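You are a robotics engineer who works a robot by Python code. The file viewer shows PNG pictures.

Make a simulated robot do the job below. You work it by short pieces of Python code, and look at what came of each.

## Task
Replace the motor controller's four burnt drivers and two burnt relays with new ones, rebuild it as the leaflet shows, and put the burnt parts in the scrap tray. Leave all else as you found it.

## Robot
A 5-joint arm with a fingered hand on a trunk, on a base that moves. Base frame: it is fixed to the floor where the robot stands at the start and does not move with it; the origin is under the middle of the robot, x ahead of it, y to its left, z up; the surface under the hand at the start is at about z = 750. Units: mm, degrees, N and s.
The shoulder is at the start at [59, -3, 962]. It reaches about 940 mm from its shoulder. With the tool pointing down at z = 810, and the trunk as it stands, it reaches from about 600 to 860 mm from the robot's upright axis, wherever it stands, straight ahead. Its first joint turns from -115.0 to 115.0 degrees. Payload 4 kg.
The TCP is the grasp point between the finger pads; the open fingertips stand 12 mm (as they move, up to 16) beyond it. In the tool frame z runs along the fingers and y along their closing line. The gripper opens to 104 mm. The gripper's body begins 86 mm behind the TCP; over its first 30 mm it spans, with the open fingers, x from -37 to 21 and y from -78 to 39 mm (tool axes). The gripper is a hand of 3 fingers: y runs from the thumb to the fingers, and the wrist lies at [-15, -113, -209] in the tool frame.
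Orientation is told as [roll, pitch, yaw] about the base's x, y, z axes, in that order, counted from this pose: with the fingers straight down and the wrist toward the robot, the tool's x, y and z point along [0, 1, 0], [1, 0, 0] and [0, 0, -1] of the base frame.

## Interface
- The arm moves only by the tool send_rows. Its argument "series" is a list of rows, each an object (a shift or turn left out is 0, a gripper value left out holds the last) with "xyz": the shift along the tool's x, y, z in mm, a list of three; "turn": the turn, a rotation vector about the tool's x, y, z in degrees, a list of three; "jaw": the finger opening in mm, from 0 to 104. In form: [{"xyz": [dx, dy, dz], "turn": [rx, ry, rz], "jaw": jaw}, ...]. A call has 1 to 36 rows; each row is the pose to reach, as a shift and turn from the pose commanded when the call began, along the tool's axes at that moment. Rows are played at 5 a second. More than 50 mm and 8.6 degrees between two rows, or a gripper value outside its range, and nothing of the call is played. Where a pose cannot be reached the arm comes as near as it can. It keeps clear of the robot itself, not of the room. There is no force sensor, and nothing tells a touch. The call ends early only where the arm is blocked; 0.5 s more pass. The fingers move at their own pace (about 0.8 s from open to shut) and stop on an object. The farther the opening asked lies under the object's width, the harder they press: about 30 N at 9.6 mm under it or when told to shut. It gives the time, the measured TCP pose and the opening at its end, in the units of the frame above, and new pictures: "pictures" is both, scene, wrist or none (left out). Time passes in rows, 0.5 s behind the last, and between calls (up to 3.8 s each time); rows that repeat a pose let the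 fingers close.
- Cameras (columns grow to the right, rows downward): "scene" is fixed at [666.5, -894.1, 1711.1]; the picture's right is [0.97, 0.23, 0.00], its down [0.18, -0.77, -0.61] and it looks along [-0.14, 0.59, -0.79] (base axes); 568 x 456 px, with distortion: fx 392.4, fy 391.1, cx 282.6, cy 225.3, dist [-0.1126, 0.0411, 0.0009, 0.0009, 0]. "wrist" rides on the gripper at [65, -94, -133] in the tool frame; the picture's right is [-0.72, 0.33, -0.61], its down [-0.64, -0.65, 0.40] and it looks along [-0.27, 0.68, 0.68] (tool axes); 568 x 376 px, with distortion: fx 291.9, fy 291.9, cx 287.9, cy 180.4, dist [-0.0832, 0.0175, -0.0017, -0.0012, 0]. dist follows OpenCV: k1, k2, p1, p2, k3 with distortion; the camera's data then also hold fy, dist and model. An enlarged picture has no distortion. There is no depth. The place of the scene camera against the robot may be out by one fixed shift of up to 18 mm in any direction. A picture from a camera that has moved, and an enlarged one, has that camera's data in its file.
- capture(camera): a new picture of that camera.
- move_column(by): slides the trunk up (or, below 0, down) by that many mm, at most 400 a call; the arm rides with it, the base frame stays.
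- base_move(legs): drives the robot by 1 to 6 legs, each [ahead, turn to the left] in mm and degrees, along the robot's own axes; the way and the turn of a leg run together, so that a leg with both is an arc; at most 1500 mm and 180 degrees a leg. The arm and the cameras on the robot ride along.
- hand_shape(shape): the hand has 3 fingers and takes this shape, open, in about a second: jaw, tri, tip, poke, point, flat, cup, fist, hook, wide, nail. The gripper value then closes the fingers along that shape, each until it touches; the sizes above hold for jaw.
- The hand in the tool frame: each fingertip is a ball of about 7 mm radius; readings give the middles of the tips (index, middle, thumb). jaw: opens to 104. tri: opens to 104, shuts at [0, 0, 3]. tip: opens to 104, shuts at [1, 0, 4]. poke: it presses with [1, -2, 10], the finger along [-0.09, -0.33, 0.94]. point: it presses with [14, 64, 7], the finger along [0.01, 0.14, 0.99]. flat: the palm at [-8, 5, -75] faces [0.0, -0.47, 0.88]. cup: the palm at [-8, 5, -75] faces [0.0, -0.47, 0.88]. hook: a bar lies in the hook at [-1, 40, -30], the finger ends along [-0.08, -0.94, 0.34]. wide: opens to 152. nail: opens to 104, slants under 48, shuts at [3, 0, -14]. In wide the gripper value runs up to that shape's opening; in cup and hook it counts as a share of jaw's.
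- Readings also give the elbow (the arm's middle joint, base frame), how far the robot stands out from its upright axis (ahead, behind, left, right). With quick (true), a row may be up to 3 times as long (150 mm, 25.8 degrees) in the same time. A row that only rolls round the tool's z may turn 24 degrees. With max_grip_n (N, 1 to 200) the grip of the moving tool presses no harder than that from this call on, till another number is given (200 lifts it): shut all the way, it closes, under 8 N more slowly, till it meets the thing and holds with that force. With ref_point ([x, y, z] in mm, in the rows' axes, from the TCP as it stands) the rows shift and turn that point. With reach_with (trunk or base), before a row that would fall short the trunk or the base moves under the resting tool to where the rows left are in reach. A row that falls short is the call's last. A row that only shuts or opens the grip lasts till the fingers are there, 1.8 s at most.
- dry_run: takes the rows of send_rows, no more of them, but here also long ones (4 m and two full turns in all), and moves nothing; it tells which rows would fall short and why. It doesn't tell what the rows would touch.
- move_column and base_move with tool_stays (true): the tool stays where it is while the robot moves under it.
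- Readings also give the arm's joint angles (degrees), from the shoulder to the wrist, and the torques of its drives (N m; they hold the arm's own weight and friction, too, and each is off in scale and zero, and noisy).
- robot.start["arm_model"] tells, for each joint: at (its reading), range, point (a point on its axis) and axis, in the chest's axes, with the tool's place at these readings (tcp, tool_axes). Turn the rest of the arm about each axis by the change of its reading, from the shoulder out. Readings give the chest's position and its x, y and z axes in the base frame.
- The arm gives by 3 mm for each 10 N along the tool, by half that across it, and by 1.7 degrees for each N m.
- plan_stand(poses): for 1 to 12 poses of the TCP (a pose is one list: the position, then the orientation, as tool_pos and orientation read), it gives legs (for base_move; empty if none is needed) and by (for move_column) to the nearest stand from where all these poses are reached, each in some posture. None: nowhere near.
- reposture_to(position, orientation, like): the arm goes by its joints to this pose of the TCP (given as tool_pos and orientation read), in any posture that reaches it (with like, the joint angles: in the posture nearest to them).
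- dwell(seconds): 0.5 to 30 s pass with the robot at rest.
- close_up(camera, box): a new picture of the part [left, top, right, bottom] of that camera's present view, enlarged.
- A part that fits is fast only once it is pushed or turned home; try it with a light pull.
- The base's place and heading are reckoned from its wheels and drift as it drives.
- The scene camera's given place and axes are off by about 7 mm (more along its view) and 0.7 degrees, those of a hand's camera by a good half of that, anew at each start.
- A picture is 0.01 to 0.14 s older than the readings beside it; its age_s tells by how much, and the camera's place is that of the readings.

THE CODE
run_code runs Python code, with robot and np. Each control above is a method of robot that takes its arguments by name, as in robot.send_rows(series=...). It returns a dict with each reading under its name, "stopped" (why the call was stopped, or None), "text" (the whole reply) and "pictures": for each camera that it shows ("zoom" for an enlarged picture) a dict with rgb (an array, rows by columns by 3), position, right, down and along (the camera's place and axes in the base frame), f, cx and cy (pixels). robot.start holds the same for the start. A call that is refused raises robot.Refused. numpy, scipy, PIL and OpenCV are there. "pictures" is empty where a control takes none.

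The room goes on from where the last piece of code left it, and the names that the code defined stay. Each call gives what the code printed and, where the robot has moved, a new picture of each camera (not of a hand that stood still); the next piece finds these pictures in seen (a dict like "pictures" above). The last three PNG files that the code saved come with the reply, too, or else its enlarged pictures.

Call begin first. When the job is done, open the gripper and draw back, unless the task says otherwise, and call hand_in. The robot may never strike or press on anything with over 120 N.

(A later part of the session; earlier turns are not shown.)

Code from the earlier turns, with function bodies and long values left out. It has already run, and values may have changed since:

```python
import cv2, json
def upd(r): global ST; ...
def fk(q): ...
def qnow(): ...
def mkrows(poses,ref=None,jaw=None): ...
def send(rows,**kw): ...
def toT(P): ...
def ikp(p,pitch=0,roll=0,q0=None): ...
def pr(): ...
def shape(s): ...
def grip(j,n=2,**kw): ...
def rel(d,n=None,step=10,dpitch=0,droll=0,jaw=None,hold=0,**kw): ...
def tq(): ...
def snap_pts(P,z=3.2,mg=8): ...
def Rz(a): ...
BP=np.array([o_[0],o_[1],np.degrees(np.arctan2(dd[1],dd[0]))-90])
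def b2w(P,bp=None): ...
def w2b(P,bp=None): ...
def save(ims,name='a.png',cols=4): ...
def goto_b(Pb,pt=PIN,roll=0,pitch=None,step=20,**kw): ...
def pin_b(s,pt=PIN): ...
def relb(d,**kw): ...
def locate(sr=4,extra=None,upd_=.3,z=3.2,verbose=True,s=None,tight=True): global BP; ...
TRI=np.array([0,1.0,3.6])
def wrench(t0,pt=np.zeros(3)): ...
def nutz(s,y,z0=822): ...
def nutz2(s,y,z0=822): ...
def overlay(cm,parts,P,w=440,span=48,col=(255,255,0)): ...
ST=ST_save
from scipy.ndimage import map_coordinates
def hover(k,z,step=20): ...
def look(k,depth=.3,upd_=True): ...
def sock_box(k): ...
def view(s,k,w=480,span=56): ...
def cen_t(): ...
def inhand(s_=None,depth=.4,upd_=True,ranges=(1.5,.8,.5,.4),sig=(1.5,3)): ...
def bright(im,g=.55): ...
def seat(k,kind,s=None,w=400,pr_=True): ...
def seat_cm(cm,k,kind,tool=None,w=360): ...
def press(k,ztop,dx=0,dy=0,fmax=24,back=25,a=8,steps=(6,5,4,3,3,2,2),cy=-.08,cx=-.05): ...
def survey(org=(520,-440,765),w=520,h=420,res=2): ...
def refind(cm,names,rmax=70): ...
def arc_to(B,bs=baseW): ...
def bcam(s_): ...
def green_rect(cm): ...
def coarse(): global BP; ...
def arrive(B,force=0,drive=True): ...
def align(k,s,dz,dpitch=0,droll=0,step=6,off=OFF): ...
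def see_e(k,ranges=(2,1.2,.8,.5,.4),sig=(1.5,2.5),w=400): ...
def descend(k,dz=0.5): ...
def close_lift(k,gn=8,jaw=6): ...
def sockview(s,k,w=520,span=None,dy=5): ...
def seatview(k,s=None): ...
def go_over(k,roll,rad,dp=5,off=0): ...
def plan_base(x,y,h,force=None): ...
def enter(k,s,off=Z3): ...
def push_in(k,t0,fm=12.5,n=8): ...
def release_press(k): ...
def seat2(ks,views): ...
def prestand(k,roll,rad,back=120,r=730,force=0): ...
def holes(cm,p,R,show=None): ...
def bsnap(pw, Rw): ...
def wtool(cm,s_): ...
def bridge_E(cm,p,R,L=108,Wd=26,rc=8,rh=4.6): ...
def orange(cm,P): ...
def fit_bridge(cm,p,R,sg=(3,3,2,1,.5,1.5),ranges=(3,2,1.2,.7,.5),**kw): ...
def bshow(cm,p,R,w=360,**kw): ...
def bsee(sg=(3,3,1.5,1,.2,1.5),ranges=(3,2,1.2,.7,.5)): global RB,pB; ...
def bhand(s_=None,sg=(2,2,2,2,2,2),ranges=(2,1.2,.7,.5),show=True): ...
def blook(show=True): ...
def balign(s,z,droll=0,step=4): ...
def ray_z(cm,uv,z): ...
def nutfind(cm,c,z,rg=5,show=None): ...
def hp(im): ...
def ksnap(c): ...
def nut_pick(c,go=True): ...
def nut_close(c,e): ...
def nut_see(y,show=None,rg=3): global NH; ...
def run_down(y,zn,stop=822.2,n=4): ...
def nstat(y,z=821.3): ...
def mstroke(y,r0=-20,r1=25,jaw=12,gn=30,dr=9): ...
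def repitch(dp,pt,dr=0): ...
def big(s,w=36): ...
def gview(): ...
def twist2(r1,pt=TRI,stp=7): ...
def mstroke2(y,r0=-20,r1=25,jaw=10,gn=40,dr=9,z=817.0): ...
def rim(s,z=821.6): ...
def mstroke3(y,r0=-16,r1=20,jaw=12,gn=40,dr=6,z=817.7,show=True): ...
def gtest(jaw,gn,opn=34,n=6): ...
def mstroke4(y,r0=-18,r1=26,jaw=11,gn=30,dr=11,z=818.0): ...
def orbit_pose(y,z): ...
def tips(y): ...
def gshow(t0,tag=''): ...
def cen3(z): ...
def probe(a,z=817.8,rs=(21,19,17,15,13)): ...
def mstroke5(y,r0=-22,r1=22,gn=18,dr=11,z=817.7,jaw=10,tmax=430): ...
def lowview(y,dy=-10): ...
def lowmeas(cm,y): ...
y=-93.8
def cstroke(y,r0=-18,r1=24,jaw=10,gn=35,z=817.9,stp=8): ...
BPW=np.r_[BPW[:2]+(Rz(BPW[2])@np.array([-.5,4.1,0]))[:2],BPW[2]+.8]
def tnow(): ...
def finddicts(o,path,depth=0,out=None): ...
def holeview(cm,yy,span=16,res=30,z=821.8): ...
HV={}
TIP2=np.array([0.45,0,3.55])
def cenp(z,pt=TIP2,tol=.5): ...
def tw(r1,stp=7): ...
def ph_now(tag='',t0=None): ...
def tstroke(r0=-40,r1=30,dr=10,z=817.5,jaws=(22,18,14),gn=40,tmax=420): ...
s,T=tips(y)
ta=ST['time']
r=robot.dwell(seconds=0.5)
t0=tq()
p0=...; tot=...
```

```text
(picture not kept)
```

```python
def tstroke2(r0=-35,r1=30,dr=8,z=817.3,jaws=(22,18,14,10),gn=40,tmax=420):
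    if abs(qnow()[4]-r0)>1: tw(r0)
    cenp(z);po,_,_=ph_now('open');t0=tq()
    for j in jaws: grip(j,3,max_grip_n=gn)
    p0,rr,T=ph_now('grip',t0);tot=(p0-po+7.5)%15-7.5;tm=0
    if rr.max()>20.5 or T[[0,2],2].max()>0: print('bad');grip(36,4);return None
    for rl in np.arange(r0+dr,r1+.1,dr):
        tw(rl);p_,rr,T=ph_now('',t0);F=wrench(t0,TIP2);tot+=(p_-p0+11.5)%15-11.5;p0=p_;tm=min(tm,F[3])
        if rr.max()>20.5 or np.linalg.norm(F[:2])>8 or F[3]<-tmax or T[[0,2],2].max()>0: print('stop');break
    grip(36,4);p_,rr,T=ph_now('open',t0);tot+=(p_-p0+7.5)%15-7.5;print('total %.1f tmin %.0f'%(tot,tm));return tot
tstroke2()
```

```text
open roll -35 yaw 22.0 ph 1.3 w 34.6 r [25.6 25.4] z [-4.9 -3.4] 
grip roll -35 yaw 22.0 ph 13.2 w 14.6 r [13.1 13.9] z [-5.2 -2. ] [-0.1 -0.2 -0.2 19.5]
 roll -27 yaw 15.6 ph 9.5 w 15.0 r [13.3 12.9] z [-5.3 -1.6] [  1.2  -1.3  -0.9 -19.9]
 roll -19 yaw 8.7 ph 3.4 w 12.3 r [13.4 12.9] z [-5.1 -3. ] [-0.5 -3.3  0.3 33.9]
 roll -11 yaw 2.3 ph 10.9 w 13.2 r [13.2 13. ] z [-5.2 -3.2] [ -1.1  -3.    0.8 -16. ]
 roll -3 yaw -4.8 ph 6.9 w 11.6 r [13.6 14.2] z [-4.6 -3.3] [-2.  -3.8  1.   2.2]
 roll 5 yaw -11.7 ph 2.6 w 12.4 r [13.7 14.7] z [-4.3 -3.1] [-1.6 -4.2 -0.4 39.9]
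 roll 13 yaw -18.6 ph 14.6 w 12.1 r [13.4 13.3] z [-4.8 -4.9] [ -0.9  -3.   -2.1 -31.6]
 roll 21 yaw -25.1 ph 6.4 w 13.6 r [14.3 13.2] z [-4.  -3.3] [ -0.4  -3.1  -2.9 -24.2]
 roll 29 yaw -31.8 ph 4.9 w 11.8 r [14.3 13.3] z [-4.4 -3.5] [ 0.4  0.4 -4.8 52.5]
open roll 29 yaw -31.8 ph 4.4 w 36.2 r [26.  25.5] z [-5.4 -3.9] [ 0.2  0.1  0.  75.5]
total -41.9 tmin -32
at 2793 s; pictures: scene, wrist, t.png
```

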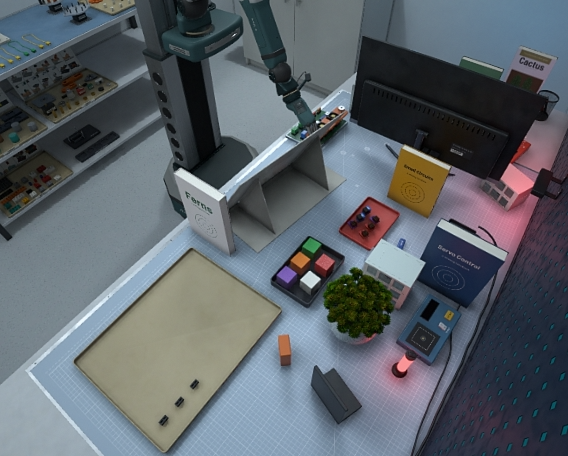

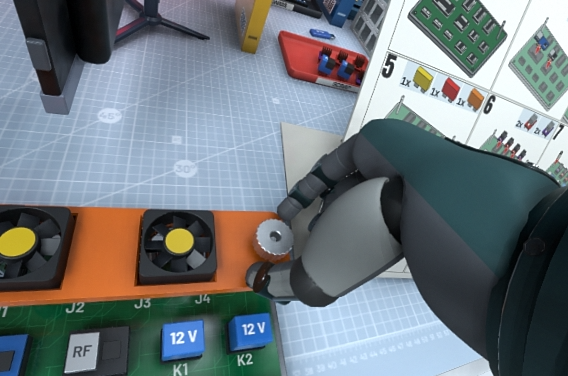

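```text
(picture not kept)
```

```python
def studdepth(cm,yy,show=False):
    res=40;span=14;im,el=holeview(cm,yy,span=span,res=res);g=im.astype('f4').mean(2);n=g.shape[0]
    # hole centre: fit circle r~3.75 to gradient
    gs=cv2.GaussianBlur(g,(0,0),2.5);best=None
    def ring(cx,cy,r,a0,a1):
        a=np.radians(np.linspace(a0,a1,60));f_=lambda rr:map_coordinates(gs,[cy-rr*np.sin(a),cx+rr*np.cos(a)],order=1)
        return (f_(r+3)-f_(r-3))
    from scipy.optimize import minimize
    # near rim (dark inside -> light outside) and far inner edge
    sc=[(ring(cx,cy,3.75*res,195,230).mean()+ring(cx,cy,3.75*res,310,345).mean(),cx,cy) for cx in range(n//2-60,n//2+60,3) for cy in range(n//2-60,n//2+60,3)]
    _,cx,cy=max(sc);pr_=gs[:,int(cx)-14:int(cx)+15].mean(1);d=np.gradient(pr_)
    def pk(lo,hi,sg):
        i=int(lo)+np.argmax(sg*d[int(lo):int(hi)]);return i+.5*(d[i-1]-d[i+1])/(d[i-1]-2*d[i]+d[i+1])
    far=pk(cy-3.6*res,cy-1.6*res,-1);st_=pk(cy-.3*res,cy+2.6*res,1)
    dd=(st_-far)/res*np.tan(np.radians(el))
    return round(el,1),round((st_-far)/res,3),round(dd,2)
def holeshot(yy):
    goto_b([105,yy,852],TRI,roll=-10,step=25)
    s=locate(extra=[[105,yy,822]],verbose=True)
    return bcam(snap_pts(np.array([b2w([105,yy,818])]),z=6,mg=16))
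tw(-10);rel([0,0,25]);HV2=holeshot(y)
print('R before',studdepth(HV[-93.8],-93.8),'L',studdepth(HV[93.8],93.8),'R now',studdepth(HV2,y))
save([bright(holeview(c_,yy,res=22)[0],.8) for c_,yy in ((HV[-93.8],-93.8),(HV[93.8],93.8),(HV2,y))],'a.png',cols=3)
```

```text
loc n=11/11 med 0.60 tool_b [104.18, -93.91, 855.47] rpy [-6.19, -0.12, 1.32] BP_T [612.6 529.2] 6.72
R before (np.float64(52.0), np.float64(4.668), np.float64(5.97)) L (np.float64(52.1), np.float64(4.472), np.float64(5.74)) R now (np.float64(51.7), np.float64(4.626), np.float64(5.86))
at 2796 s; pictures: scene, wrist, t.png, a.png
```

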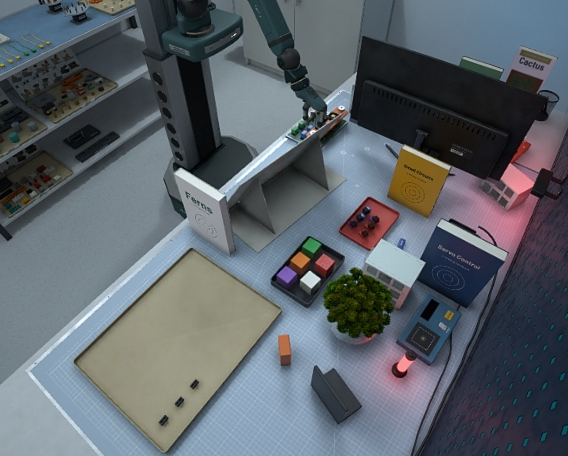

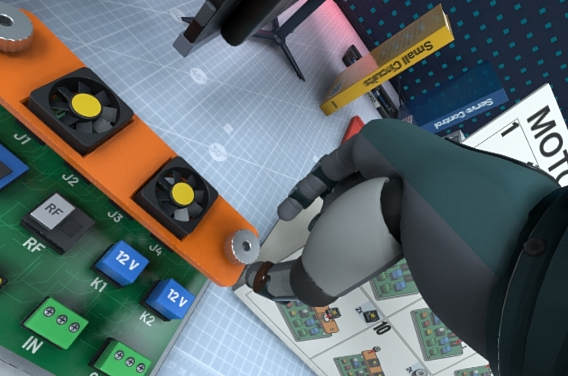

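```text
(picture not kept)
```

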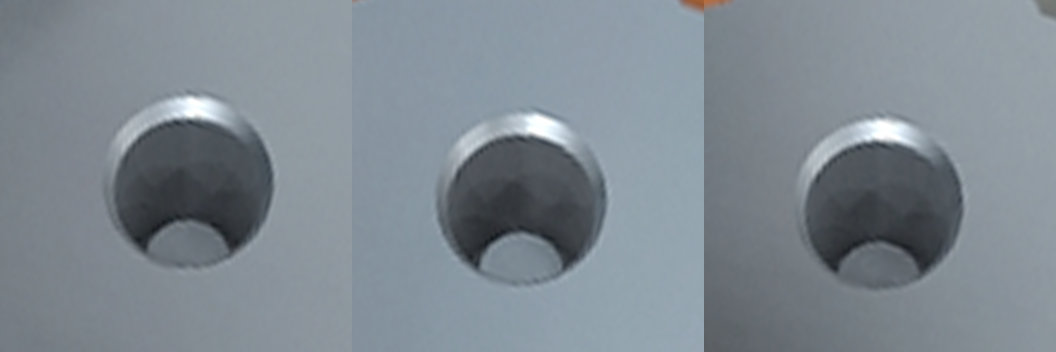

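```python
def sd(cm,yy):
    el,a,_=studdepth(cm,yy);return round(float((a-1.2)*np.tan(np.radians(el))),2)
def down():
    goto_b([105,y,835],TIP2,roll=-20,step=12);cenp(835,tol=1);relb([0,0,-17.5],step=6)
def meas():
    tw(-10);rel([0,0,25]);c_=holeshot(y);print('depth',sd(c_,y),'(left 4.20)');return c_
down();tstroke2(jaws=(22,18,14,11));tstroke2(jaws=(22,18,14,11));HV3=meas()
```

```text
open roll -35 yaw 22.1 ph 4.9 w 35.9 r [25.1 26.4] z [-4.8 -4.1] 
grip roll -35 yaw 22.3 ph 12.3 w 13.1 r [13.8 13. ] z [-5.4 -4.2] [  1.3  -3.8  -2.4 -19.6]
 roll -27 yaw 15.7 ph 7.8 w 12.0 r [14.4 14.8] z [-4.7 -3.8] [  0.9  -2.7  -1.  -90. ]
 roll -19 yaw 8.8 ph 2.9 w 11.8 r [12.9 14.8] z [-4.4 -3.8] [  0.5  -2.6  -0.9 -47.2]
 roll -11 yaw 1.9 ph 11.3 w 12.1 r [14.6 15.3] z [-5.  -3.6] [ -2.3  -2.4  -0.7 -31.2]
 roll -3 yaw -4.8 ph 3.8 w 9.8 r [14.7 15.2] z [-5.4 -4.8] [-0.9 -1.9 -0.2 68.8]
 roll 5 yaw -11.7 ph 13.9 w 10.2 r [15.3 15. ] z [-6.  -5.1] [-2.8  0.7 -1.7 79.6]
 roll 13 yaw -18.6 ph 2.2 w 10.9 r [14.  15.8] z [-6.1 -4.8] [  2.4   1.5  -3.3 -51.8]
 roll 21 yaw -25.6 ph 5.6 w 6.3 r [14.9 14.7] z [-5.  -5.3] [  0.4   6.9  -3.  184.9]
 roll 29 yaw -31.9 ph 2.0 w 7.2 r [15.2 15.3] z [-4.  -4.4] [  3.4   0.6  -5.9 165.7]
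open roll 29 yaw -31.8 ph 0.8 w 35.3 r [26.2 25.1] z [-5.2 -4.5] [ 2.4 -0.7 -2.3 99.8]
total -19.1 tmin -90
open roll -35 yaw 22.2 ph 1.9 w 35.0 r [25.5 25.3] z [-5.4 -5.2] 
grip roll -35 yaw 22.3 ph 11.5 w 13.0 r [13. 15.] z [-4.9 -3.6] [-1.7 -1.5 -1.  11.5]
 roll -27 yaw 15.4 ph 7.0 w 12.7 r [13.2 14.7] z [-5.1 -3.5] [-3.8 -3.  -1.3 14.5]
 roll -19 yaw 8.7 ph 2.5 w 10.3 r [14.1 14.2] z [-6.1 -3.3] [-4.4 -1.4  2.6 10.7]
 roll -11 yaw 2.2 ph 13.2 w 10.0 r [15.4 15.3] z [-5.6 -3.8] [-2.8 -0.1  2.  24.3]
 roll -3 yaw -5.2 ph 11.9 w 10.5 r [13.8 14.4] z [-5.8 -3.3] [-1.3  0.6 -0.8 14.1]
 roll 5 yaw -11.9 ph 8.1 w 8.2 r [13.5 15.5] z [-5.8 -5.2] [-1.6  0.7 -0.5 16.4]
 roll 13 yaw -18.2 ph 7.0 w 7.4 r [13.6 15.4] z [-6.  -5.5] [-3.   0.5  2.  31.4]
 roll 21 yaw -25.4 ph 6.7 w 7.6 r [14.1 14.8] z [-5.8 -4. ] [-0.5  2.5 -2.2 92.3]
 roll 29 yaw -31.9 ph 1.6 w 10.0 r [14.7 14. ] z [-4.7 -3.2] [ -1.5   2.6   0.3 121.9]
open roll 29 yaw -31.8 ph 14.2 w 37.7 r [25.8 24.8] z [-4.4 -3.8] [-0.4  0.5  0.7 60. ]
total -32.7 tmin 0
loc n=11/11 med 0.40 tool_b [102.58, -91.83, 856.23] rpy [-6.06, -0.12, 1.26] BP_T [612.3 530. ] 6.74
depth 4.33 (left 4.20)
at 2841 s; pictures: scene, wrist, t.png
```

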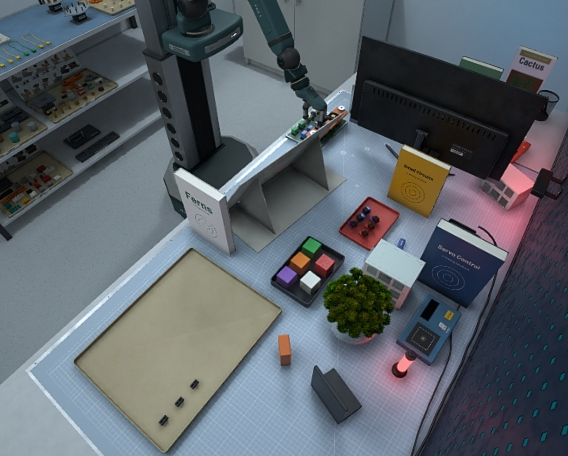

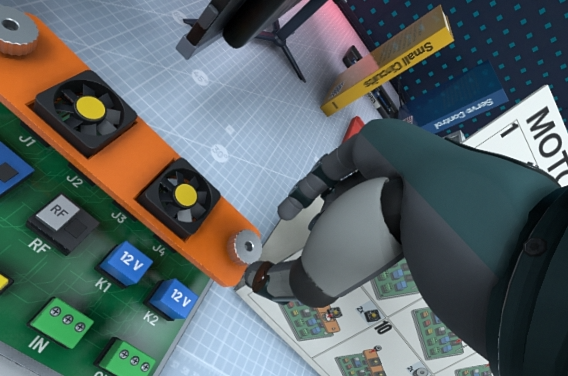

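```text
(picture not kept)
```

```python
def closing_dir():
    return Rz(BP[2]).T@fk(qnow())[1][:,1]
def relj(d,j0,j1,n):
    d=Rz(BP[2])@np.array(d,float);q=qnow();pf,Rf=fk(q);a0,b0=pr();ps=[]
    for k in range(1,n+1):
        q,ok=ikp(pf+d*k/n,a0,b0,q);assert ok;ps.append(fk(q))
    rows=mkrows(ps,ref=(pf,Rf))
    for k,r_ in enumerate(rows): r_['jaw']=float(j0+(j1-j0)*(k+1)/n)
    return send(rows,max_grip_n=40)
down();tw(-35);cenp(817.5);ph_now('open');t0=tq();u=closing_dir();u[2]=0
for d in (7,3,2):
    relb(u*d);ph_now('thumb',t0)
relj(-u*12,36,12,6);ph_now('grip',t0)
for i in range(2):
    r=robot.dwell(seconds=0.5);upd(r);print(r['time'],r['gripper_width'],r['fingertips'])
```

```text
open roll -35 yaw 22.1 ph 14.5 w 38.0 r [24.5 26.1] z [-4.7 -3.7] 
thumb roll -35 yaw 22.3 ph 14.9 w 38.0 r [30.7 19.9] z [-5.3 -4.3] [ 1.  -0.1 -0.5 15.8]
thumb roll -35 yaw 22.6 ph 14.2 w 37.8 r [34.3 17.2] z [-5.2 -4.3] [ 1.3  0.3 -0.2 -8.3]
thumb roll -35 yaw 22.6 ph 14.2 w 38.3 r [35.9 15.6] z [-5.2 -4.4] [ 1.7 -0.7 -0.7 74.1]
grip roll -35 yaw 22.2 ph 13.8 w 18.2 r [14.1 13.6] z [-4.  -2.7] [-3.6 -0.1  0.7 68. ]
2849.8 18.2 [[1.4, 11.0, 1.8], [-7.9, -1.9, -57.9], [0.2, -15.3, 1.7]]
2850.3 20.3 [[4.7, 11.0, 1.7], [-7.9, -1.9, -57.9], [0.8, -14.1, 1.6]]
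at 2850 s; pictures: scene, wrist, t.png
```

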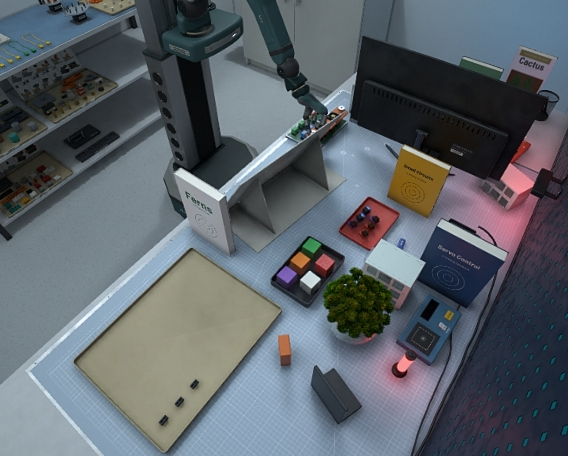

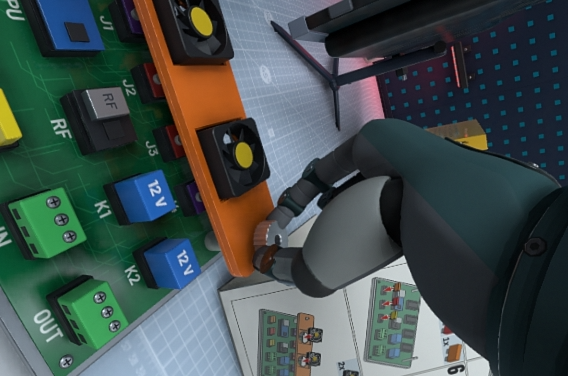

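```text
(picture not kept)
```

```python
p0,rr,T=ph_now('now',t0);print(ST['fingertips']);tot=0
for rl in np.arange(-27,31,8):
    tw(rl);p_,rr,T=ph_now('',t0);F=wrench(t0,TIP2);tot+=(p_-p0+11.5)%15-11.5;p0=p_;print('      ',ST['fingertips'][0],ST['fingertips'][2])
    if rr.max()>20.5 or np.linalg.norm(F[:2])>8 or F[3]<-420 or T[[0,2],2].max()>0: print('stop');break
s_=snap_pts(np.array([b2w([105,y,818])]),z=6,mg=34);cm=bcam(s_);im,v=overlay(cm,[],np.array([105,y,818.]),w=600,span=56);save([bright(im,.6)],'a.png',cols=1)
grip(36,4);ph_now('open',t0);print(tot)
```

```text
now roll -35 yaw 22.0 ph 14.3 w 20.3 r [13.6 12.2] z [-3.7 -2.2] [-4.  -2.  -0.4 73.6]
[[4.7, 11.0, 1.7], [-7.9, -1.9, -57.9], [0.8, -14.1, 1.6]]
 roll -27 yaw 15.8 ph 8.6 w 18.2 r [12.9 13.3] z [-3.9 -3. ] [ -3.1  -5.9   1.2 -42.1]
       [1.2, 10.7, 2.2] [-1.6, -15.1, 2.2]
 roll -19 yaw 9.1 ph 8.3 w 18.8 r [13.1 13.6] z [-4.1 -3.1] [ -4.4  -3.9   2.3 -13.6]
       [2.4, 11.0, 2.3] [-1.9, -15.1, 2.1]
 roll -11 yaw 2.3 ph 12.8 w 19.4 r [13.4 14. ] z [-3.7 -3.5] [ -4.6  -2.2   1.4 -77.9]
       [2.4, 11.0, 2.3] [0.9, -16.0, 2.2]
 roll -3 yaw -4.8 ph 6.6 w 18.0 r [13.1 13.4] z [-2.8 -2.8] [  -4.3   -5.3    1.5 -108.7]
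       [1.2, 10.9, 1.6] [-1.4, -15.4, 1.7]
 roll 5 yaw -11.6 ph 14.4 w 18.9 r [13.7 13. ] z [-3.2 -2.9] [  -4.8   -4.6    1.8 -122.8]
       [1.4, 11.1, 2.3] [-1.4, -15.4, 1.7]
 roll 13 yaw -18.6 ph 8.5 w 18.9 r [12.9 13.1] z [-3.3 -3. ] [  -5.1   -3.5    0.5 -160.2]
       [0.9, 10.4, 2.3] [-1.4, -15.4, 1.7]
 roll 21 yaw -24.9 ph 4.1 w 18.9 r [12.7 13.3] z [-3.  -2.9] [  -5.9   -3.2    1.3 -144.1]
       [0.9, 10.4, 2.3] [-1.4, -15.4, 1.7]
 roll 29 yaw -31.9 ph 10.4 w 17.3 r [12.5 12.8] z [-3.2 -2.5] [-2.2 -1.9 -1.9 50.4]
       [0.9, 10.4, 2.3] [-1.0, -14.8, 1.1]
open roll 29 yaw -32.0 ph 8.2 w 34.1 r [24.3 25.3] z [-4.1 -3.6] [  1.5   0.3  -2.9 100. ]
-48.900000000000006
at 2859 s; pictures: scene, wrist, a.png, t.png
```

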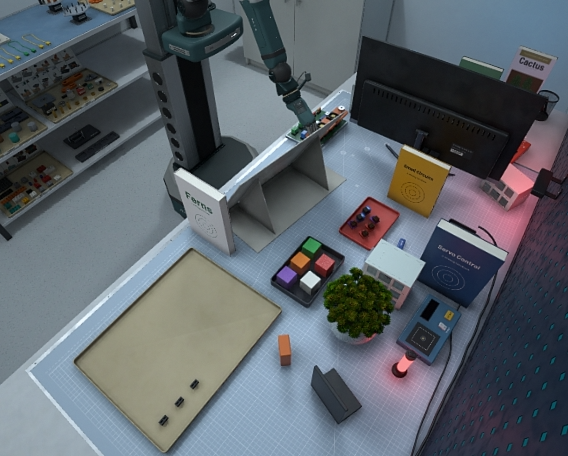

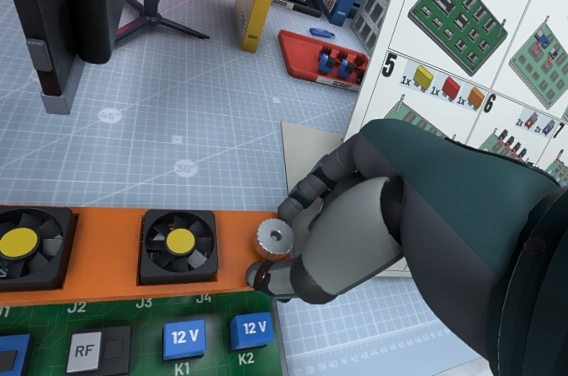

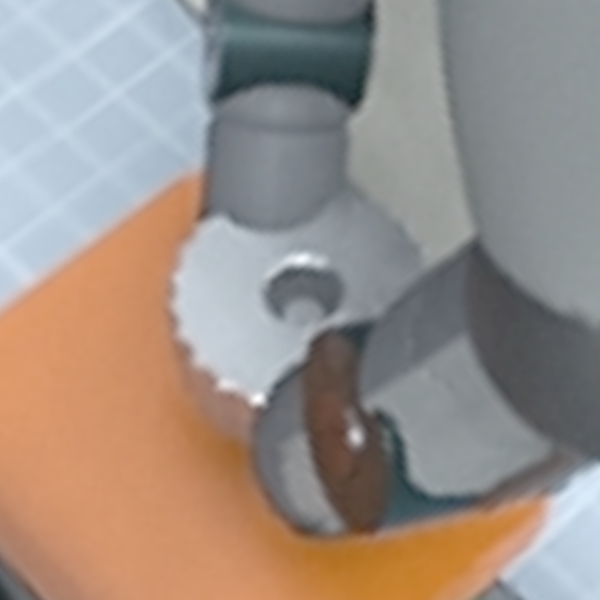

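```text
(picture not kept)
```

```python
HV4=meas()
save([bright(holeview(c_,yy,res=22)[0],.8) for c_,yy in ((HV[-93.8],-93.8),(HV[93.8],93.8),(HV4,y))],'a.png',cols=3)
```

```text
loc n=11/11 med 0.53 tool_b [103.89, -93.37, 857.1] rpy [-5.91, 0.02, 0.94] BP_T [612.9 529.7] 6.72
depth 4.27 (left 4.20)
at 2862 s; pictures: scene, wrist, t.png, a.png
```

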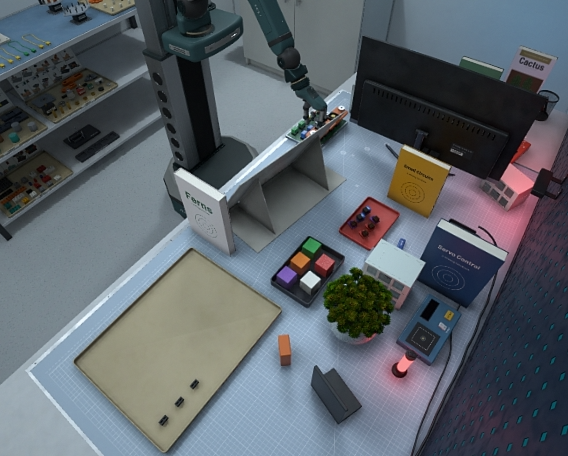

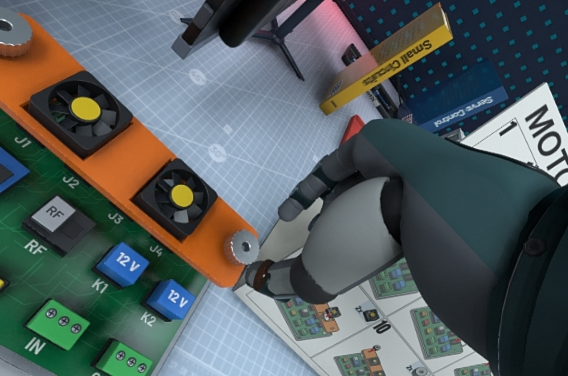

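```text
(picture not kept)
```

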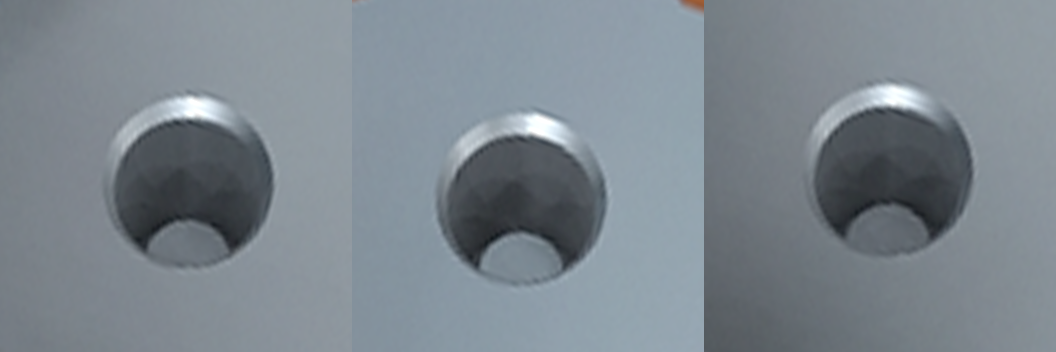

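```python
def fstroke(r0=-35,r1=30,dr=8,z=817.4,jaw=12,back=10.5,tmax=400):
    if abs(qnow()[4]-r0)>1: tw(r0)
    cenp(z);po,_,_=ph_now('open');t0=tq();u=closing_dir();u[2]=0
    relb(u*7);relb(u*5,step=2.5);ph_now('thumb',t0)
    relj(-u*back,36,jaw,6);p0,rr,T=ph_now('grip',t0);tot=(p0-po+7.5)%15-7.5;tm=0
    if rr.max()>20.5 or T[[0,2],2].max()>0: print('bad');grip(36,4);return None
    for rl in np.arange(r0+dr,r1+.1,dr):
        tw(rl);p_,rr,T=ph_now('',t0);F=wrench(t0,TIP2);tot+=(p_-p0+11.5)%15-11.5;p0=p_;tm=min(tm,F[3]);print('      ',ST['fingertips'][0],ST['fingertips'][2])
        if rr.max()>20.5 or np.linalg.norm(F[:2])>9 or F[3]<-tmax or T[[0,2],2].max()>0 or abs(ST['fingertips'][0][0]-ST['fingertips'][2][0])>9: print('stop');break
    grip(36,4);p_,rr,T=ph_now('open',t0);tot+=(p_-p0+7.5)%15-7.5;print('total %.1f tmin %.0f'%(tot,tm));return tot
down();fstroke();HV5=meas()
```

```text
open roll -35 yaw 22.1 ph 9.0 w 33.3 r [24.  25.5] z [-5.  -3.8] 
thumb roll -35 yaw 22.4 ph 8.2 w 33.7 r [35.3 15.8] z [-5.1 -3.9] [  2.7   0.6  -2.  -91.2]
grip roll -35 yaw 22.2 ph 8.0 w 16.6 r [15.2 13. ] z [-3.9 -2.5] [ -0.6   1.6   0.5 -23. ]
 roll -27 yaw 15.7 ph 7.7 w 18.1 r [14.5 13.4] z [-4.4 -2.5] [  -2.5    0.5    2.1 -111.6]
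       [0.6, 11.6, 3.0] [-2.1, -16.1, 1.8]
 roll -19 yaw 8.8 ph 7.8 w 17.6 r [15.4 13.1] z [-3.1 -3.1] [ -4.    2.9   3.2 -66.3]
       [1.1, 12.3, 1.4] [-3.9, -15.6, 2.3]
 roll -11 yaw 2.5 ph 7.3 w 17.4 r [15.4 14. ] z [-3.1 -2. ] [  -4.3    3.3    0.8 -330.7]
       [1.1, 12.3, 1.4] [-4.4, -16.6, 0.9]
 roll -3 yaw -4.8 ph 6.7 w 18.4 r [15.5 14.6] z [-4.7 -3.8] [  -1.2    1.9   -1.  -164.2]
       [2.1, 13.3, 3.7] [-1.0, -16.5, 3.0]
 roll 5 yaw -11.3 ph 12.5 w 16.6 r [16.  14.5] z [-4.2 -4.1] [  -1.9   -1.6   -0.2 -248.3]
       [0.9, 13.4, 3.0] [-1.0, -16.5, 3.0]
 roll 13 yaw -18.1 ph 13.5 w 14.7 r [16.1 16. ] z [-3.6  0.9] [ -8.1 -11.6   1.5 -39.2]
       [0.5, 10.2, 2.2] [10.7, -4.3, -0.9]
stop
open roll 13 yaw -18.2 ph 14.2 w 38.7 r [27.4 23.9] z [-5.8 -4.6] [ 0.7 -0.7 -0.5 -7.9]
total -9.8 tmin -331
loc n=11/11 med 0.45 tool_b [105.0, -92.75, 855.69] rpy [-5.98, 0.16, 1.57] BP_T [612.5 529.3] 6.56
depth 4.22 (left 4.20)
at 2881 s; pictures: scene, wrist, t.png
```

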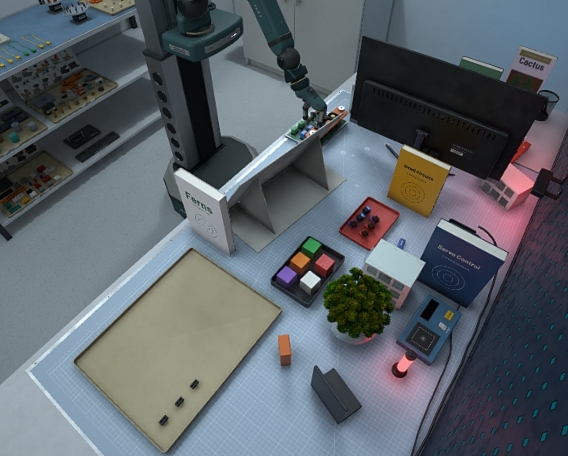

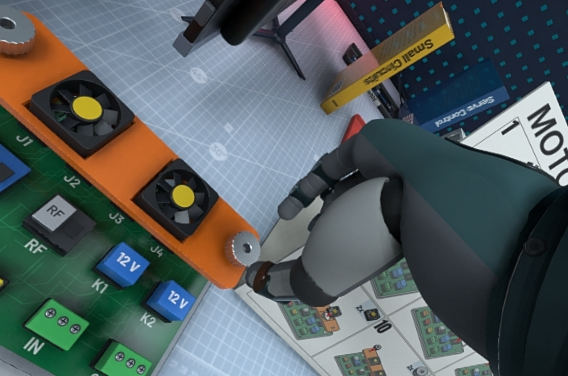

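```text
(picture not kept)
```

```python
for yy in (-93.8,93.8):
    vals=[]
    for dx,dy_,dz_ in ((0,0,0),(4,3,6),(-3,-2,12)):
        goto_b([105+dx,yy+dy_,852+dz_],TRI,roll=-10,step=25)
        s=locate(extra=[[105,yy,822]],verbose=False)
        c_=bcam(snap_pts(np.array([b2w([105,yy,818])]),z=6,mg=16));vals.append((studdepth(c_,yy)[0],sd(c_,yy)))
    print(yy,vals)
```

```text
-93.8 [(np.float64(52.3), 4.28), (np.float64(53.1), 4.24), (np.float64(53.5), 4.24)]
93.8 [(np.float64(52.3), 4.16), (np.float64(53.3), 4.17), (np.float64(52.9), 4.22)]
at 2886 s; pictures: scene, wrist, t.png
```

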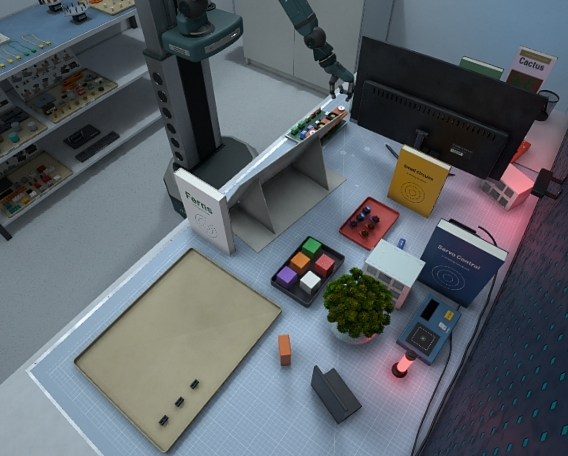

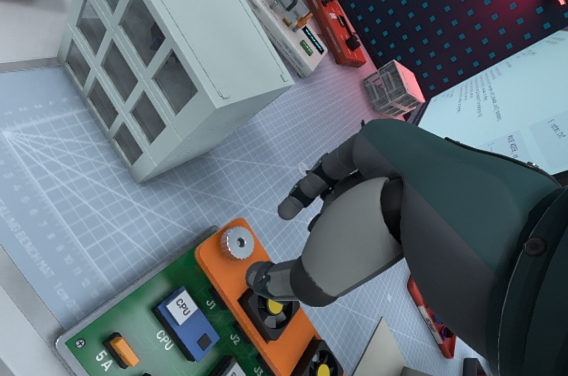

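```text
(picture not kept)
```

```python
goto_b([105,y,858],TRI,roll=-10,step=25);shape('tri');grip(36,4,max_grip_n=40)
goto_b([105,y,835],TRI,roll=-22,step=12);cenp(835,pt=TRI,tol=1);relb([0,0,-17.3],step=6);cenp(817.6,pt=TRI)
t0=tq();s,T=gshow(t0,'open');u=closing_dir();u[2]=0
relb(u*7);relb(u*5,step=2.5);s,T=gshow(t0,'thumb')
relj(-u*11.5,36,11,6);s,T=gshow(t0,'grip');print(ST['fingertips'])
for rl in (-14,-6,2,10,18,26):
    rr=np.linalg.norm(T[:,:2],axis=1);F=wrench(t0,TRI)
    if rr.max()>21 or np.linalg.norm(F[:2])>8 or F[3]<-430 or T[:,2].max()>1.5: print('stop');break
    twist2(rl);s,T=gshow(t0,'roll %d'%rl)
grip(36,4);s,T=gshow(t0,'open')
```

```text
open w 39.0 [0. 0. 0. 0.] r [25.6 25.  26.1] a [ 30. 353. 191.] z [-5.9 -1.  -2.2] ph 13.3 2895.0
thumb w 34.6 [  3.5   0.8   1.8 -36.3] r [35.1 35.5 17.2] a [ 23. 355. 201.] z [-7.8 -3.7 -5.2] ph 14.0 2898.0
grip w 10.1 [   0.3    1.6   -4.2 -178.3] r [13.5 15.5 10. ] a [ 37. 314. 263.] z [-2.8  3.5  6.4] ph 7.3 2901.6
[[9.4, 12.7, 3.4], [-10.4, 8.7, 1.7], [-7.6, -2.7, -2.0]]
stop
open w 36.6 [ 0.7  0.4 -0.  21.3] r [26.5 26.3 26.2] a [ 32. 354. 189.] z [-6.2 -1.2 -3.6] ph 7.7 2903.3
at 2904 s; pictures: scene, wrist, t.png
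```

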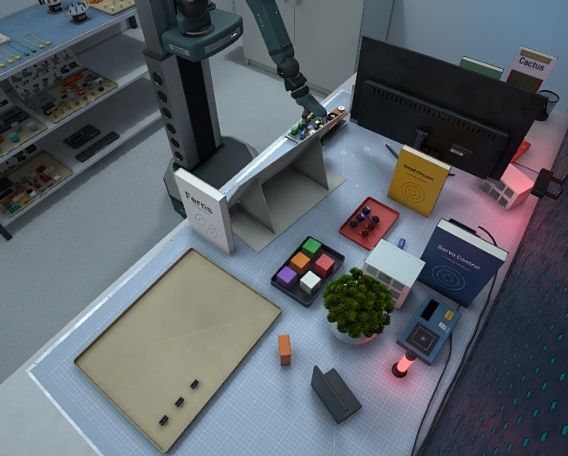

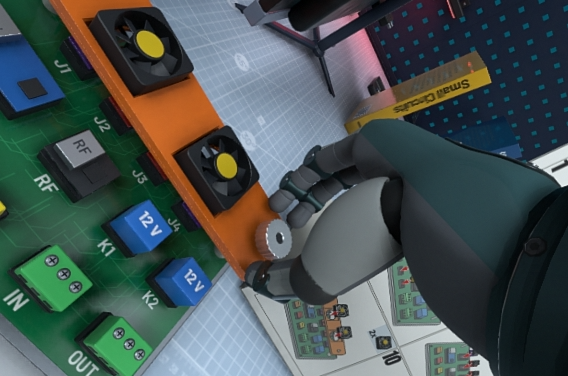

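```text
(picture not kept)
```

```python
rel([0,0,32]);twist2(-10);shape('tip');grip(36,4,max_grip_n=40)
def meas3(yy=y):
    vals=[]
    for dx,dy_,dz_ in ((0,0,0),(4,3,6),(-3,-2,12)):
        goto_b([105+dx,yy+dy_,852+dz_],TRI,roll=-10,step=25)
        s=locate(extra=[[105,yy,822]],verbose=False)
        c_=bcam(snap_pts(np.array([b2w([105,yy,818])]),z=6,mg=16));vals.append(sd(c_,yy))
    print(yy,vals,'mean %.3f'%np.mean(vals),'BP',BP)
meas3()
```

```text
-93.8 [4.27, 4.28, 4.33] mean 4.293 BP [768.9 252.3 -16.5]
at 2915 s; pictures: scene, wrist, t.png
```

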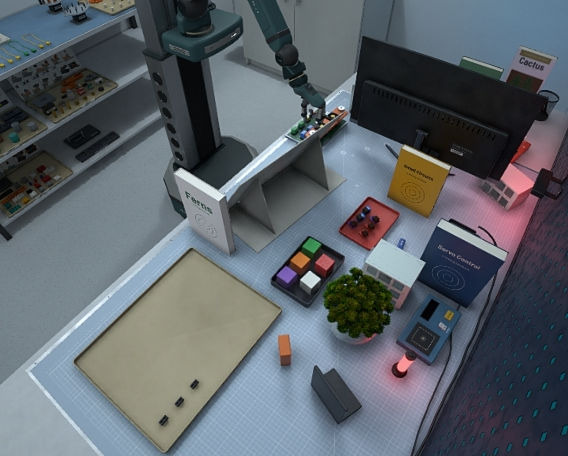

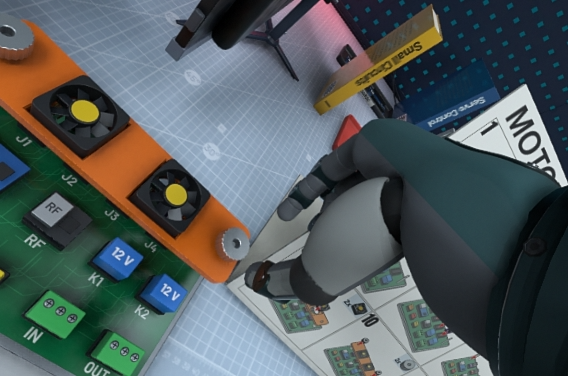

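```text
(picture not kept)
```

```python
down();fstroke(back=11);tw(-10);rel([0,0,25]);meas3()
```

```text
open roll -35 yaw 22.5 ph 7.4 w 34.7 r [24.  26.9] z [-3.8 -3.4] 
thumb roll -35 yaw 23.0 ph 6.9 w 35.7 r [35.5 18.6] z [-4.1 -4.3] [  1.8   0.9   0.7 -32.2]
grip roll -35 yaw 22.9 ph 6.4 w 21.6 r [16.3 17.6] z [-3.8 -2.8] [ -3.4  -1.2   3.4 -73.2]
 roll -27 yaw 16.2 ph 6.4 w 20.1 r [16.3 16.7] z [-4.7 -3.1] [  -0.1   -3.1    1.5 -182.3]
       [1.7, 13.7, 3.1] [-3.0, -19.0, 2.9]
 roll -19 yaw 9.1 ph 6.3 w 20.4 r [16.9 15.6] z [-4.7 -3. ] [  -2.    -6.3    0.9 -201.1]
       [2.9, 14.1, 3.3] [-1.2, -17.5, 2.4]
 roll -11 yaw 2.8 ph 2.7 w 19.9 r [16.8 17. ] z [-3.8 -2.8] [  -1.2   -6.8    0.7 -282.7]
       [0.6, 14.0, 3.0] [-1.7, -18.9, 2.2]
 roll -3 yaw -4.3 ph 2.6 w 20.4 r [16.3 16.9] z [-3.6 -2.6] [  -3.9   -3.2    1.6 -241.5]
       [1.5, 14.0, 3.1] [-1.7, -18.9, 2.2]
 roll 5 yaw -11.0 ph 1.9 w 20.2 r [16.3 15.9] z [-3.5 -2.8] [  -3.2   -2.3    0.9 -225.3]
       [1.5, 14.0, 3.1] [-2.6, -17.7, 2.1]
 roll 13 yaw -17.8 ph 10.9 w 20.0 r [16.1 16.1] z [-3.1 -2.7] [  -3.1   -1.6    0.3 -302.2]
       [1.5, 14.0, 3.1] [-2.6, -17.7, 2.1]
locate: too few 0
 roll 21 yaw -25.0 ph 8.0 w 13.0 r [11.1 13. ] z [-1.5  5.4] [ -8.8  -0.2   2.2 -71. ]
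       [1.5, 6.0, 0.9] [10.5, 3.7, -4.1]
stop
locate: too few 1
open roll 21 yaw -25.0 ph 5.3 w 37.8 r [25.6 25.8] z [-6.2 -4.7] [-0.4  0.1  0.9  9.7]
total -17.1 tmin -302
locate: too few 0
-93.8 [4.0, 2.22, 5.55] mean 3.923 BP [768.6 252.9 -16.5]
at 2936 s; pictures: scene, wrist, t.png
```

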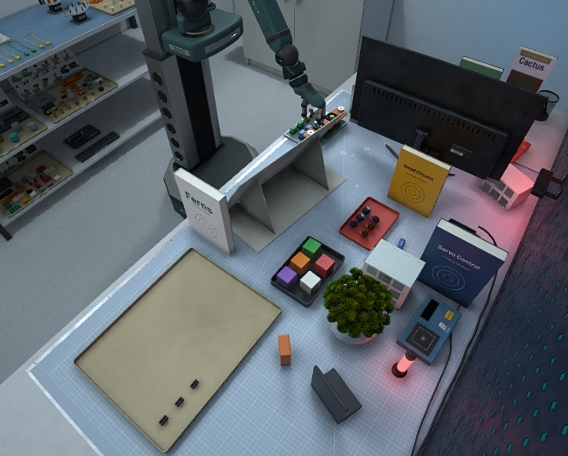

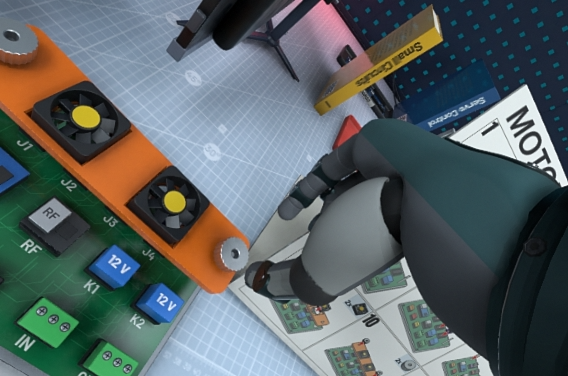

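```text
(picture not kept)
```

```python
BP_old=BP.copy();BPW_old=BPW.copy()
s=locate(sr=12,upd_=1,tight=False);print(BP-BP_old)
```

```text
loc n=11/11 med 0.37 tool_b [107.41, -92.97, 867.61] rpy [-6.09, -0.11, 3.44] BP_T [608.7 531.1] 4.22
[-2.   2.1 -2. ]
at 2936 s; pictures: t.png
```

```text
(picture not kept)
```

```python
s=locate(upd_=.6);s=locate(upd_=.5)
def rebase(BPref,BPWref):
    global BPW
    o_=b2w(w2b([BP[0],BP[1],0],BPref),BPWref);BPW=np.array([o_[0],o_[1],BPWref[2]+BP[2]-BPref[2]]);print('W origin',toT([BPW[0],BPW[1],0]),'yaw %.1f'%(BPW[2]+22.7))
rebase(np.array([768.9,253.3,-16.0]),BPW_old)
meas3()
```

```text
loc n=11/11 med 0.44 tool_b [107.36, -92.96, 867.62] rpy [-6.1, -0.14, 3.44] BP_T [608.7 531.1] 4.22
loc n=11/11 med 0.45 tool_b [107.36, -92.96, 867.62] rpy [-6.1, -0.14, 3.44] BP_T [608.7 531.1] 4.22
W origin [274.4 483.2   0. ] yaw -3.6
-93.8 [4.31, 4.23, 4.29] mean 4.277 BP [765.4 254.8 -18.6]
at 2938 s; pictures: scene, wrist, t.png
```

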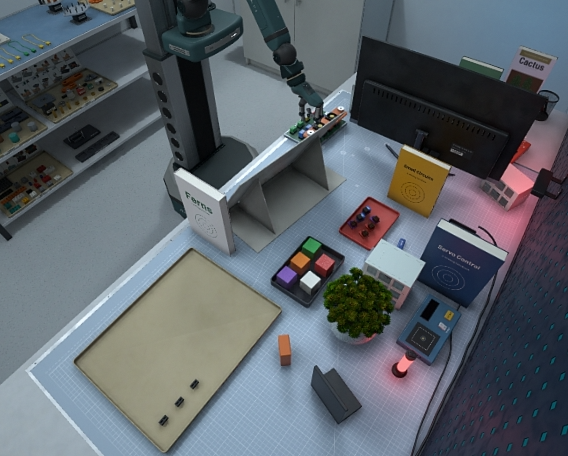

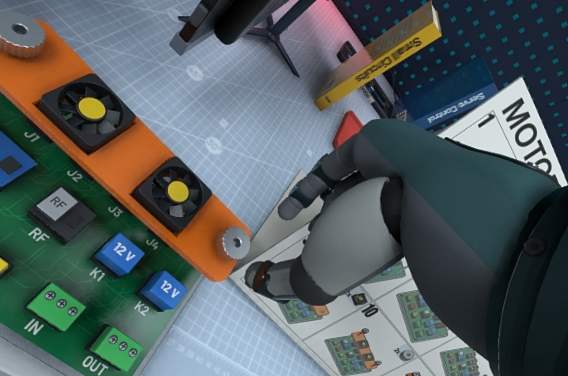

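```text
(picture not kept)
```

```python
down();fstroke(r0=-38,r1=-3,dr=7,jaw=9.5,back=11,z=817.2,tmax=430)
```

```text
open roll -38 yaw 26.2 ph 10.7 w 36.3 r [24.9 26.5] z [-5.3 -4.3] 
thumb roll -38 yaw 26.8 ph 5.0 w 38.0 r [36.8 17. ] z [-5.4 -4.1] [ 2.3 -1.3 -2.4 -5.2]
grip roll -38 yaw 26.6 ph 5.2 w 15.3 r [13.  12.7] z [-4.4 -3.9] [ 0.3 -2.  -1.9 47.2]
 roll -31 yaw 20.8 ph 3.8 w 13.0 r [13.3 13.6] z [-4.6 -3.8] [  2.2  -3.7  -4.  -57. ]
       [0.5, 11.4, 2.9] [-3.4, -15.2, 3.3]
 roll -24 yaw 15.4 ph 11.7 w 10.6 r [14.1 14.6] z [-5.8 -3. ] [  0.3  -3.3  -3.3 -56.6]
       [1.4, 12.1, 4.5] [-2.4, -16.4, 2.6]
 roll -17 yaw 9.3 ph 4.7 w 11.5 r [14.4 14.9] z [-5.7 -3.6] [  1.5  -3.4  -6.7 102.4]
       [1.4, 12.1, 4.5] [-1.3, -17.1, 2.8]
 roll -10 yaw 3.5 ph 2.2 w 8.9 r [13.9 14.8] z [-5.4 -5.1] [-0.8 -2.4 -4.8 43.6]
       [1.4, 12.1, 4.5] [-2.2, -16.3, 4.5]
 roll -3 yaw -2.9 ph 10.1 w 10.1 r [15.1 14.6] z [-4.3 -4.2] [ 0.6 -1.5 -5.4 45. ]
       [-0.2, 12.9, 3.7] [-2.1, -16.7, 3.5]
open roll -3 yaw -2.9 ph 8.7 w 34.7 r [26.  24.1] z [-5.5 -5. ] [-0.2 -0.6  1.7 63. ]
total -32.0 tmin -57
at 2955 s; pictures: scene, wrist, t.png
```

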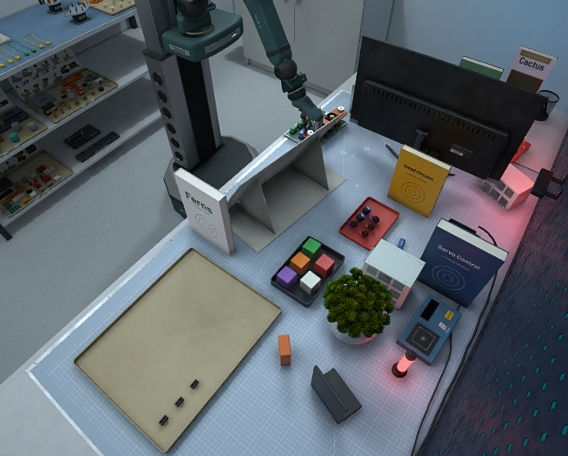

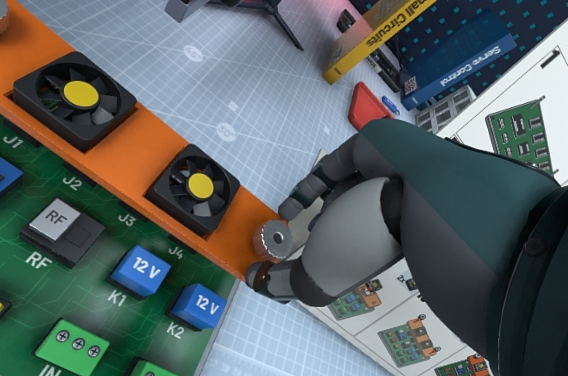

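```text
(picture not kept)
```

```python
tw(-10);rel([0,0,25]);meas3()
```

```text
-93.8 [4.2, 4.27, 4.28] mean 4.250 BP [765.4 254.5 -18.5]
at 2958 s; pictures: scene, wrist, t.png
```

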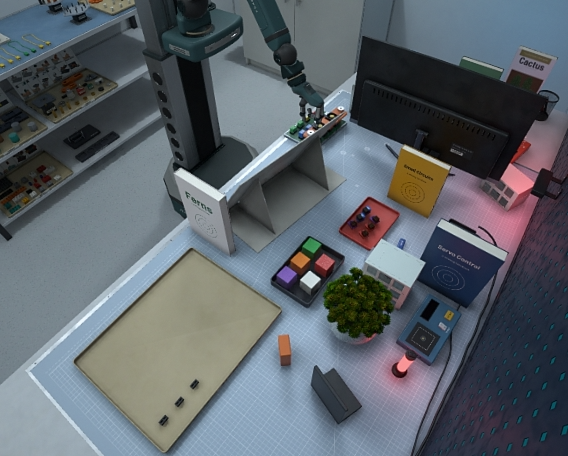

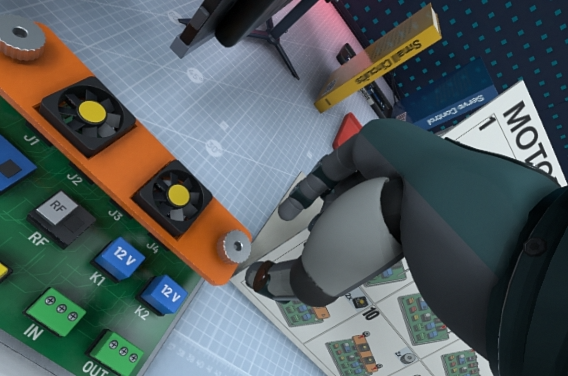

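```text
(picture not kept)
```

```python
down();fstroke(r0=-35,r1=0,dr=7,jaw=12,back=11,z=817.5,tmax=400)
```

```text
open roll -35 yaw 24.1 ph 8.5 w 34.4 r [24.3 25.8] z [-4.9 -4.1] 
thumb roll -35 yaw 24.6 ph 7.5 w 35.8 r [34.9 18.4] z [-4.7 -2.7] [ 2.1  1.   0.2 59.5]
grip roll -35 yaw 24.4 ph 7.8 w 21.5 r [15.8 17.5] z [-3.7 -2.2] [-4.3 -1.5  2.  11.6]
 roll -28 yaw 18.9 ph 8.7 w 17.5 r [13.2 13.8] z [-5.  -2.7] [  2.6  -7.1   2.4 -15.4]
       [2.0, 11.1, 2.6] [0.5, -13.8, 0.9]
 roll -21 yaw 13.1 ph 8.3 w 14.7 r [13.7 14.3] z [-4.8 -2.8] [  1.6 -12.7   3.8  24.5]
       [2.5, 9.6, 2.8] [3.1, -11.8, 0.7]
stop
open roll -21 yaw 12.8 ph 6.5 w 35.4 r [26.3 25.7] z [-4.5 -3.7] [ 0.4  0.  -0.2  2.7]
total -2.0 tmin -15
at 2971 s; pictures: scene, wrist, t.png
```

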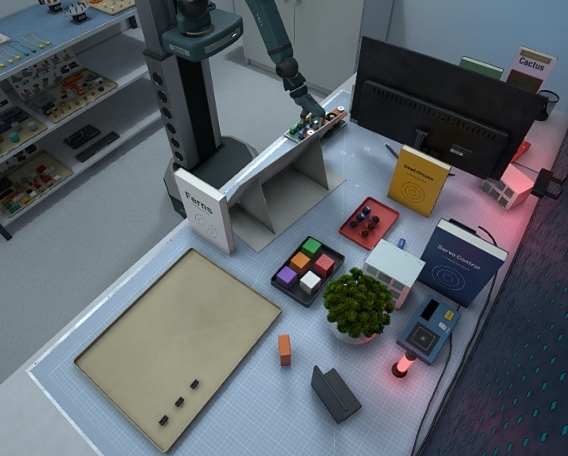

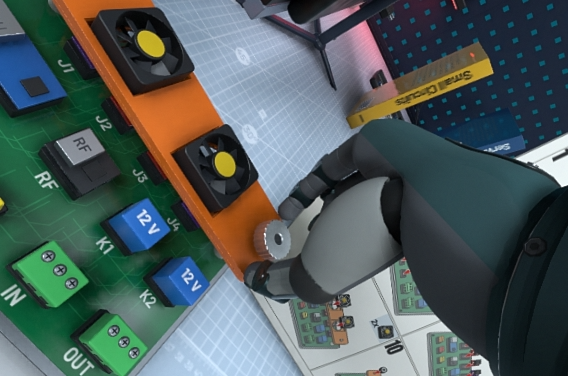

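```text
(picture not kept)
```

```python
TIP2=np.array([0.9,0,3.55])
def cenp(z,pt=None,tol=.5):
    pt=TIP2 if pt is None else pt
    for i in range(4):
        s=locate(extra=[[105,y,822]],verbose=False,sr=6);e=np.array([105,y,z])-pin_b(s,pt);assert np.linalg.norm(e)<6 and sum(v<3 for v in s['e'].values())>=4
        if np.linalg.norm(e)<tol:break
        relb(e,hold=1)
    return s
fstroke(r0=-18,r1=10,dr=7,jaw=12,back=11,z=817.3,tmax=400)
```

```text
open roll -18 yaw 10.3 ph 6.4 w 35.2 r [25.5 26.5] z [-5.1 -4.5] 
thumb roll -18 yaw 10.3 ph 6.0 w 36.9 r [37.7 16.2] z [-4.9 -3.3] [ 2.2  0.1 -0.6 -2.3]
grip roll -18 yaw 10.3 ph 7.7 w 17.8 r [12.6 13. ] z [-3.7 -3.3] [ -1.7  -1.5   0.1 -21. ]
 roll -11 yaw 4.5 ph 7.7 w 17.9 r [14.2 13.3] z [-4.4 -3.1] [   0.4  -12.7   -0.1 -192.5]
       [2.7, 10.6, 2.0] [-4.8, -15.2, 1.6]
stop
open roll -11 yaw 4.1 ph 8.3 w 36.1 r [26.5 25.3] z [-5.6 -4.9] [  0.6  -0.4  -0.6 -28.8]
total 1.9 tmin -192
at 2979 s; pictures: scene, wrist, t.png
```

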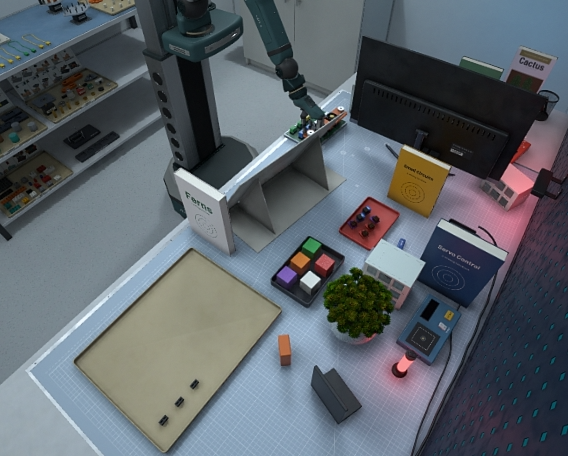

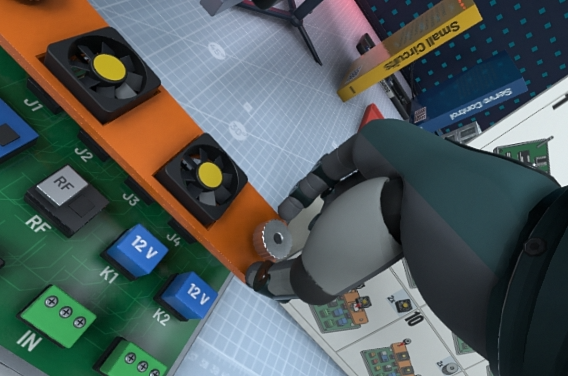

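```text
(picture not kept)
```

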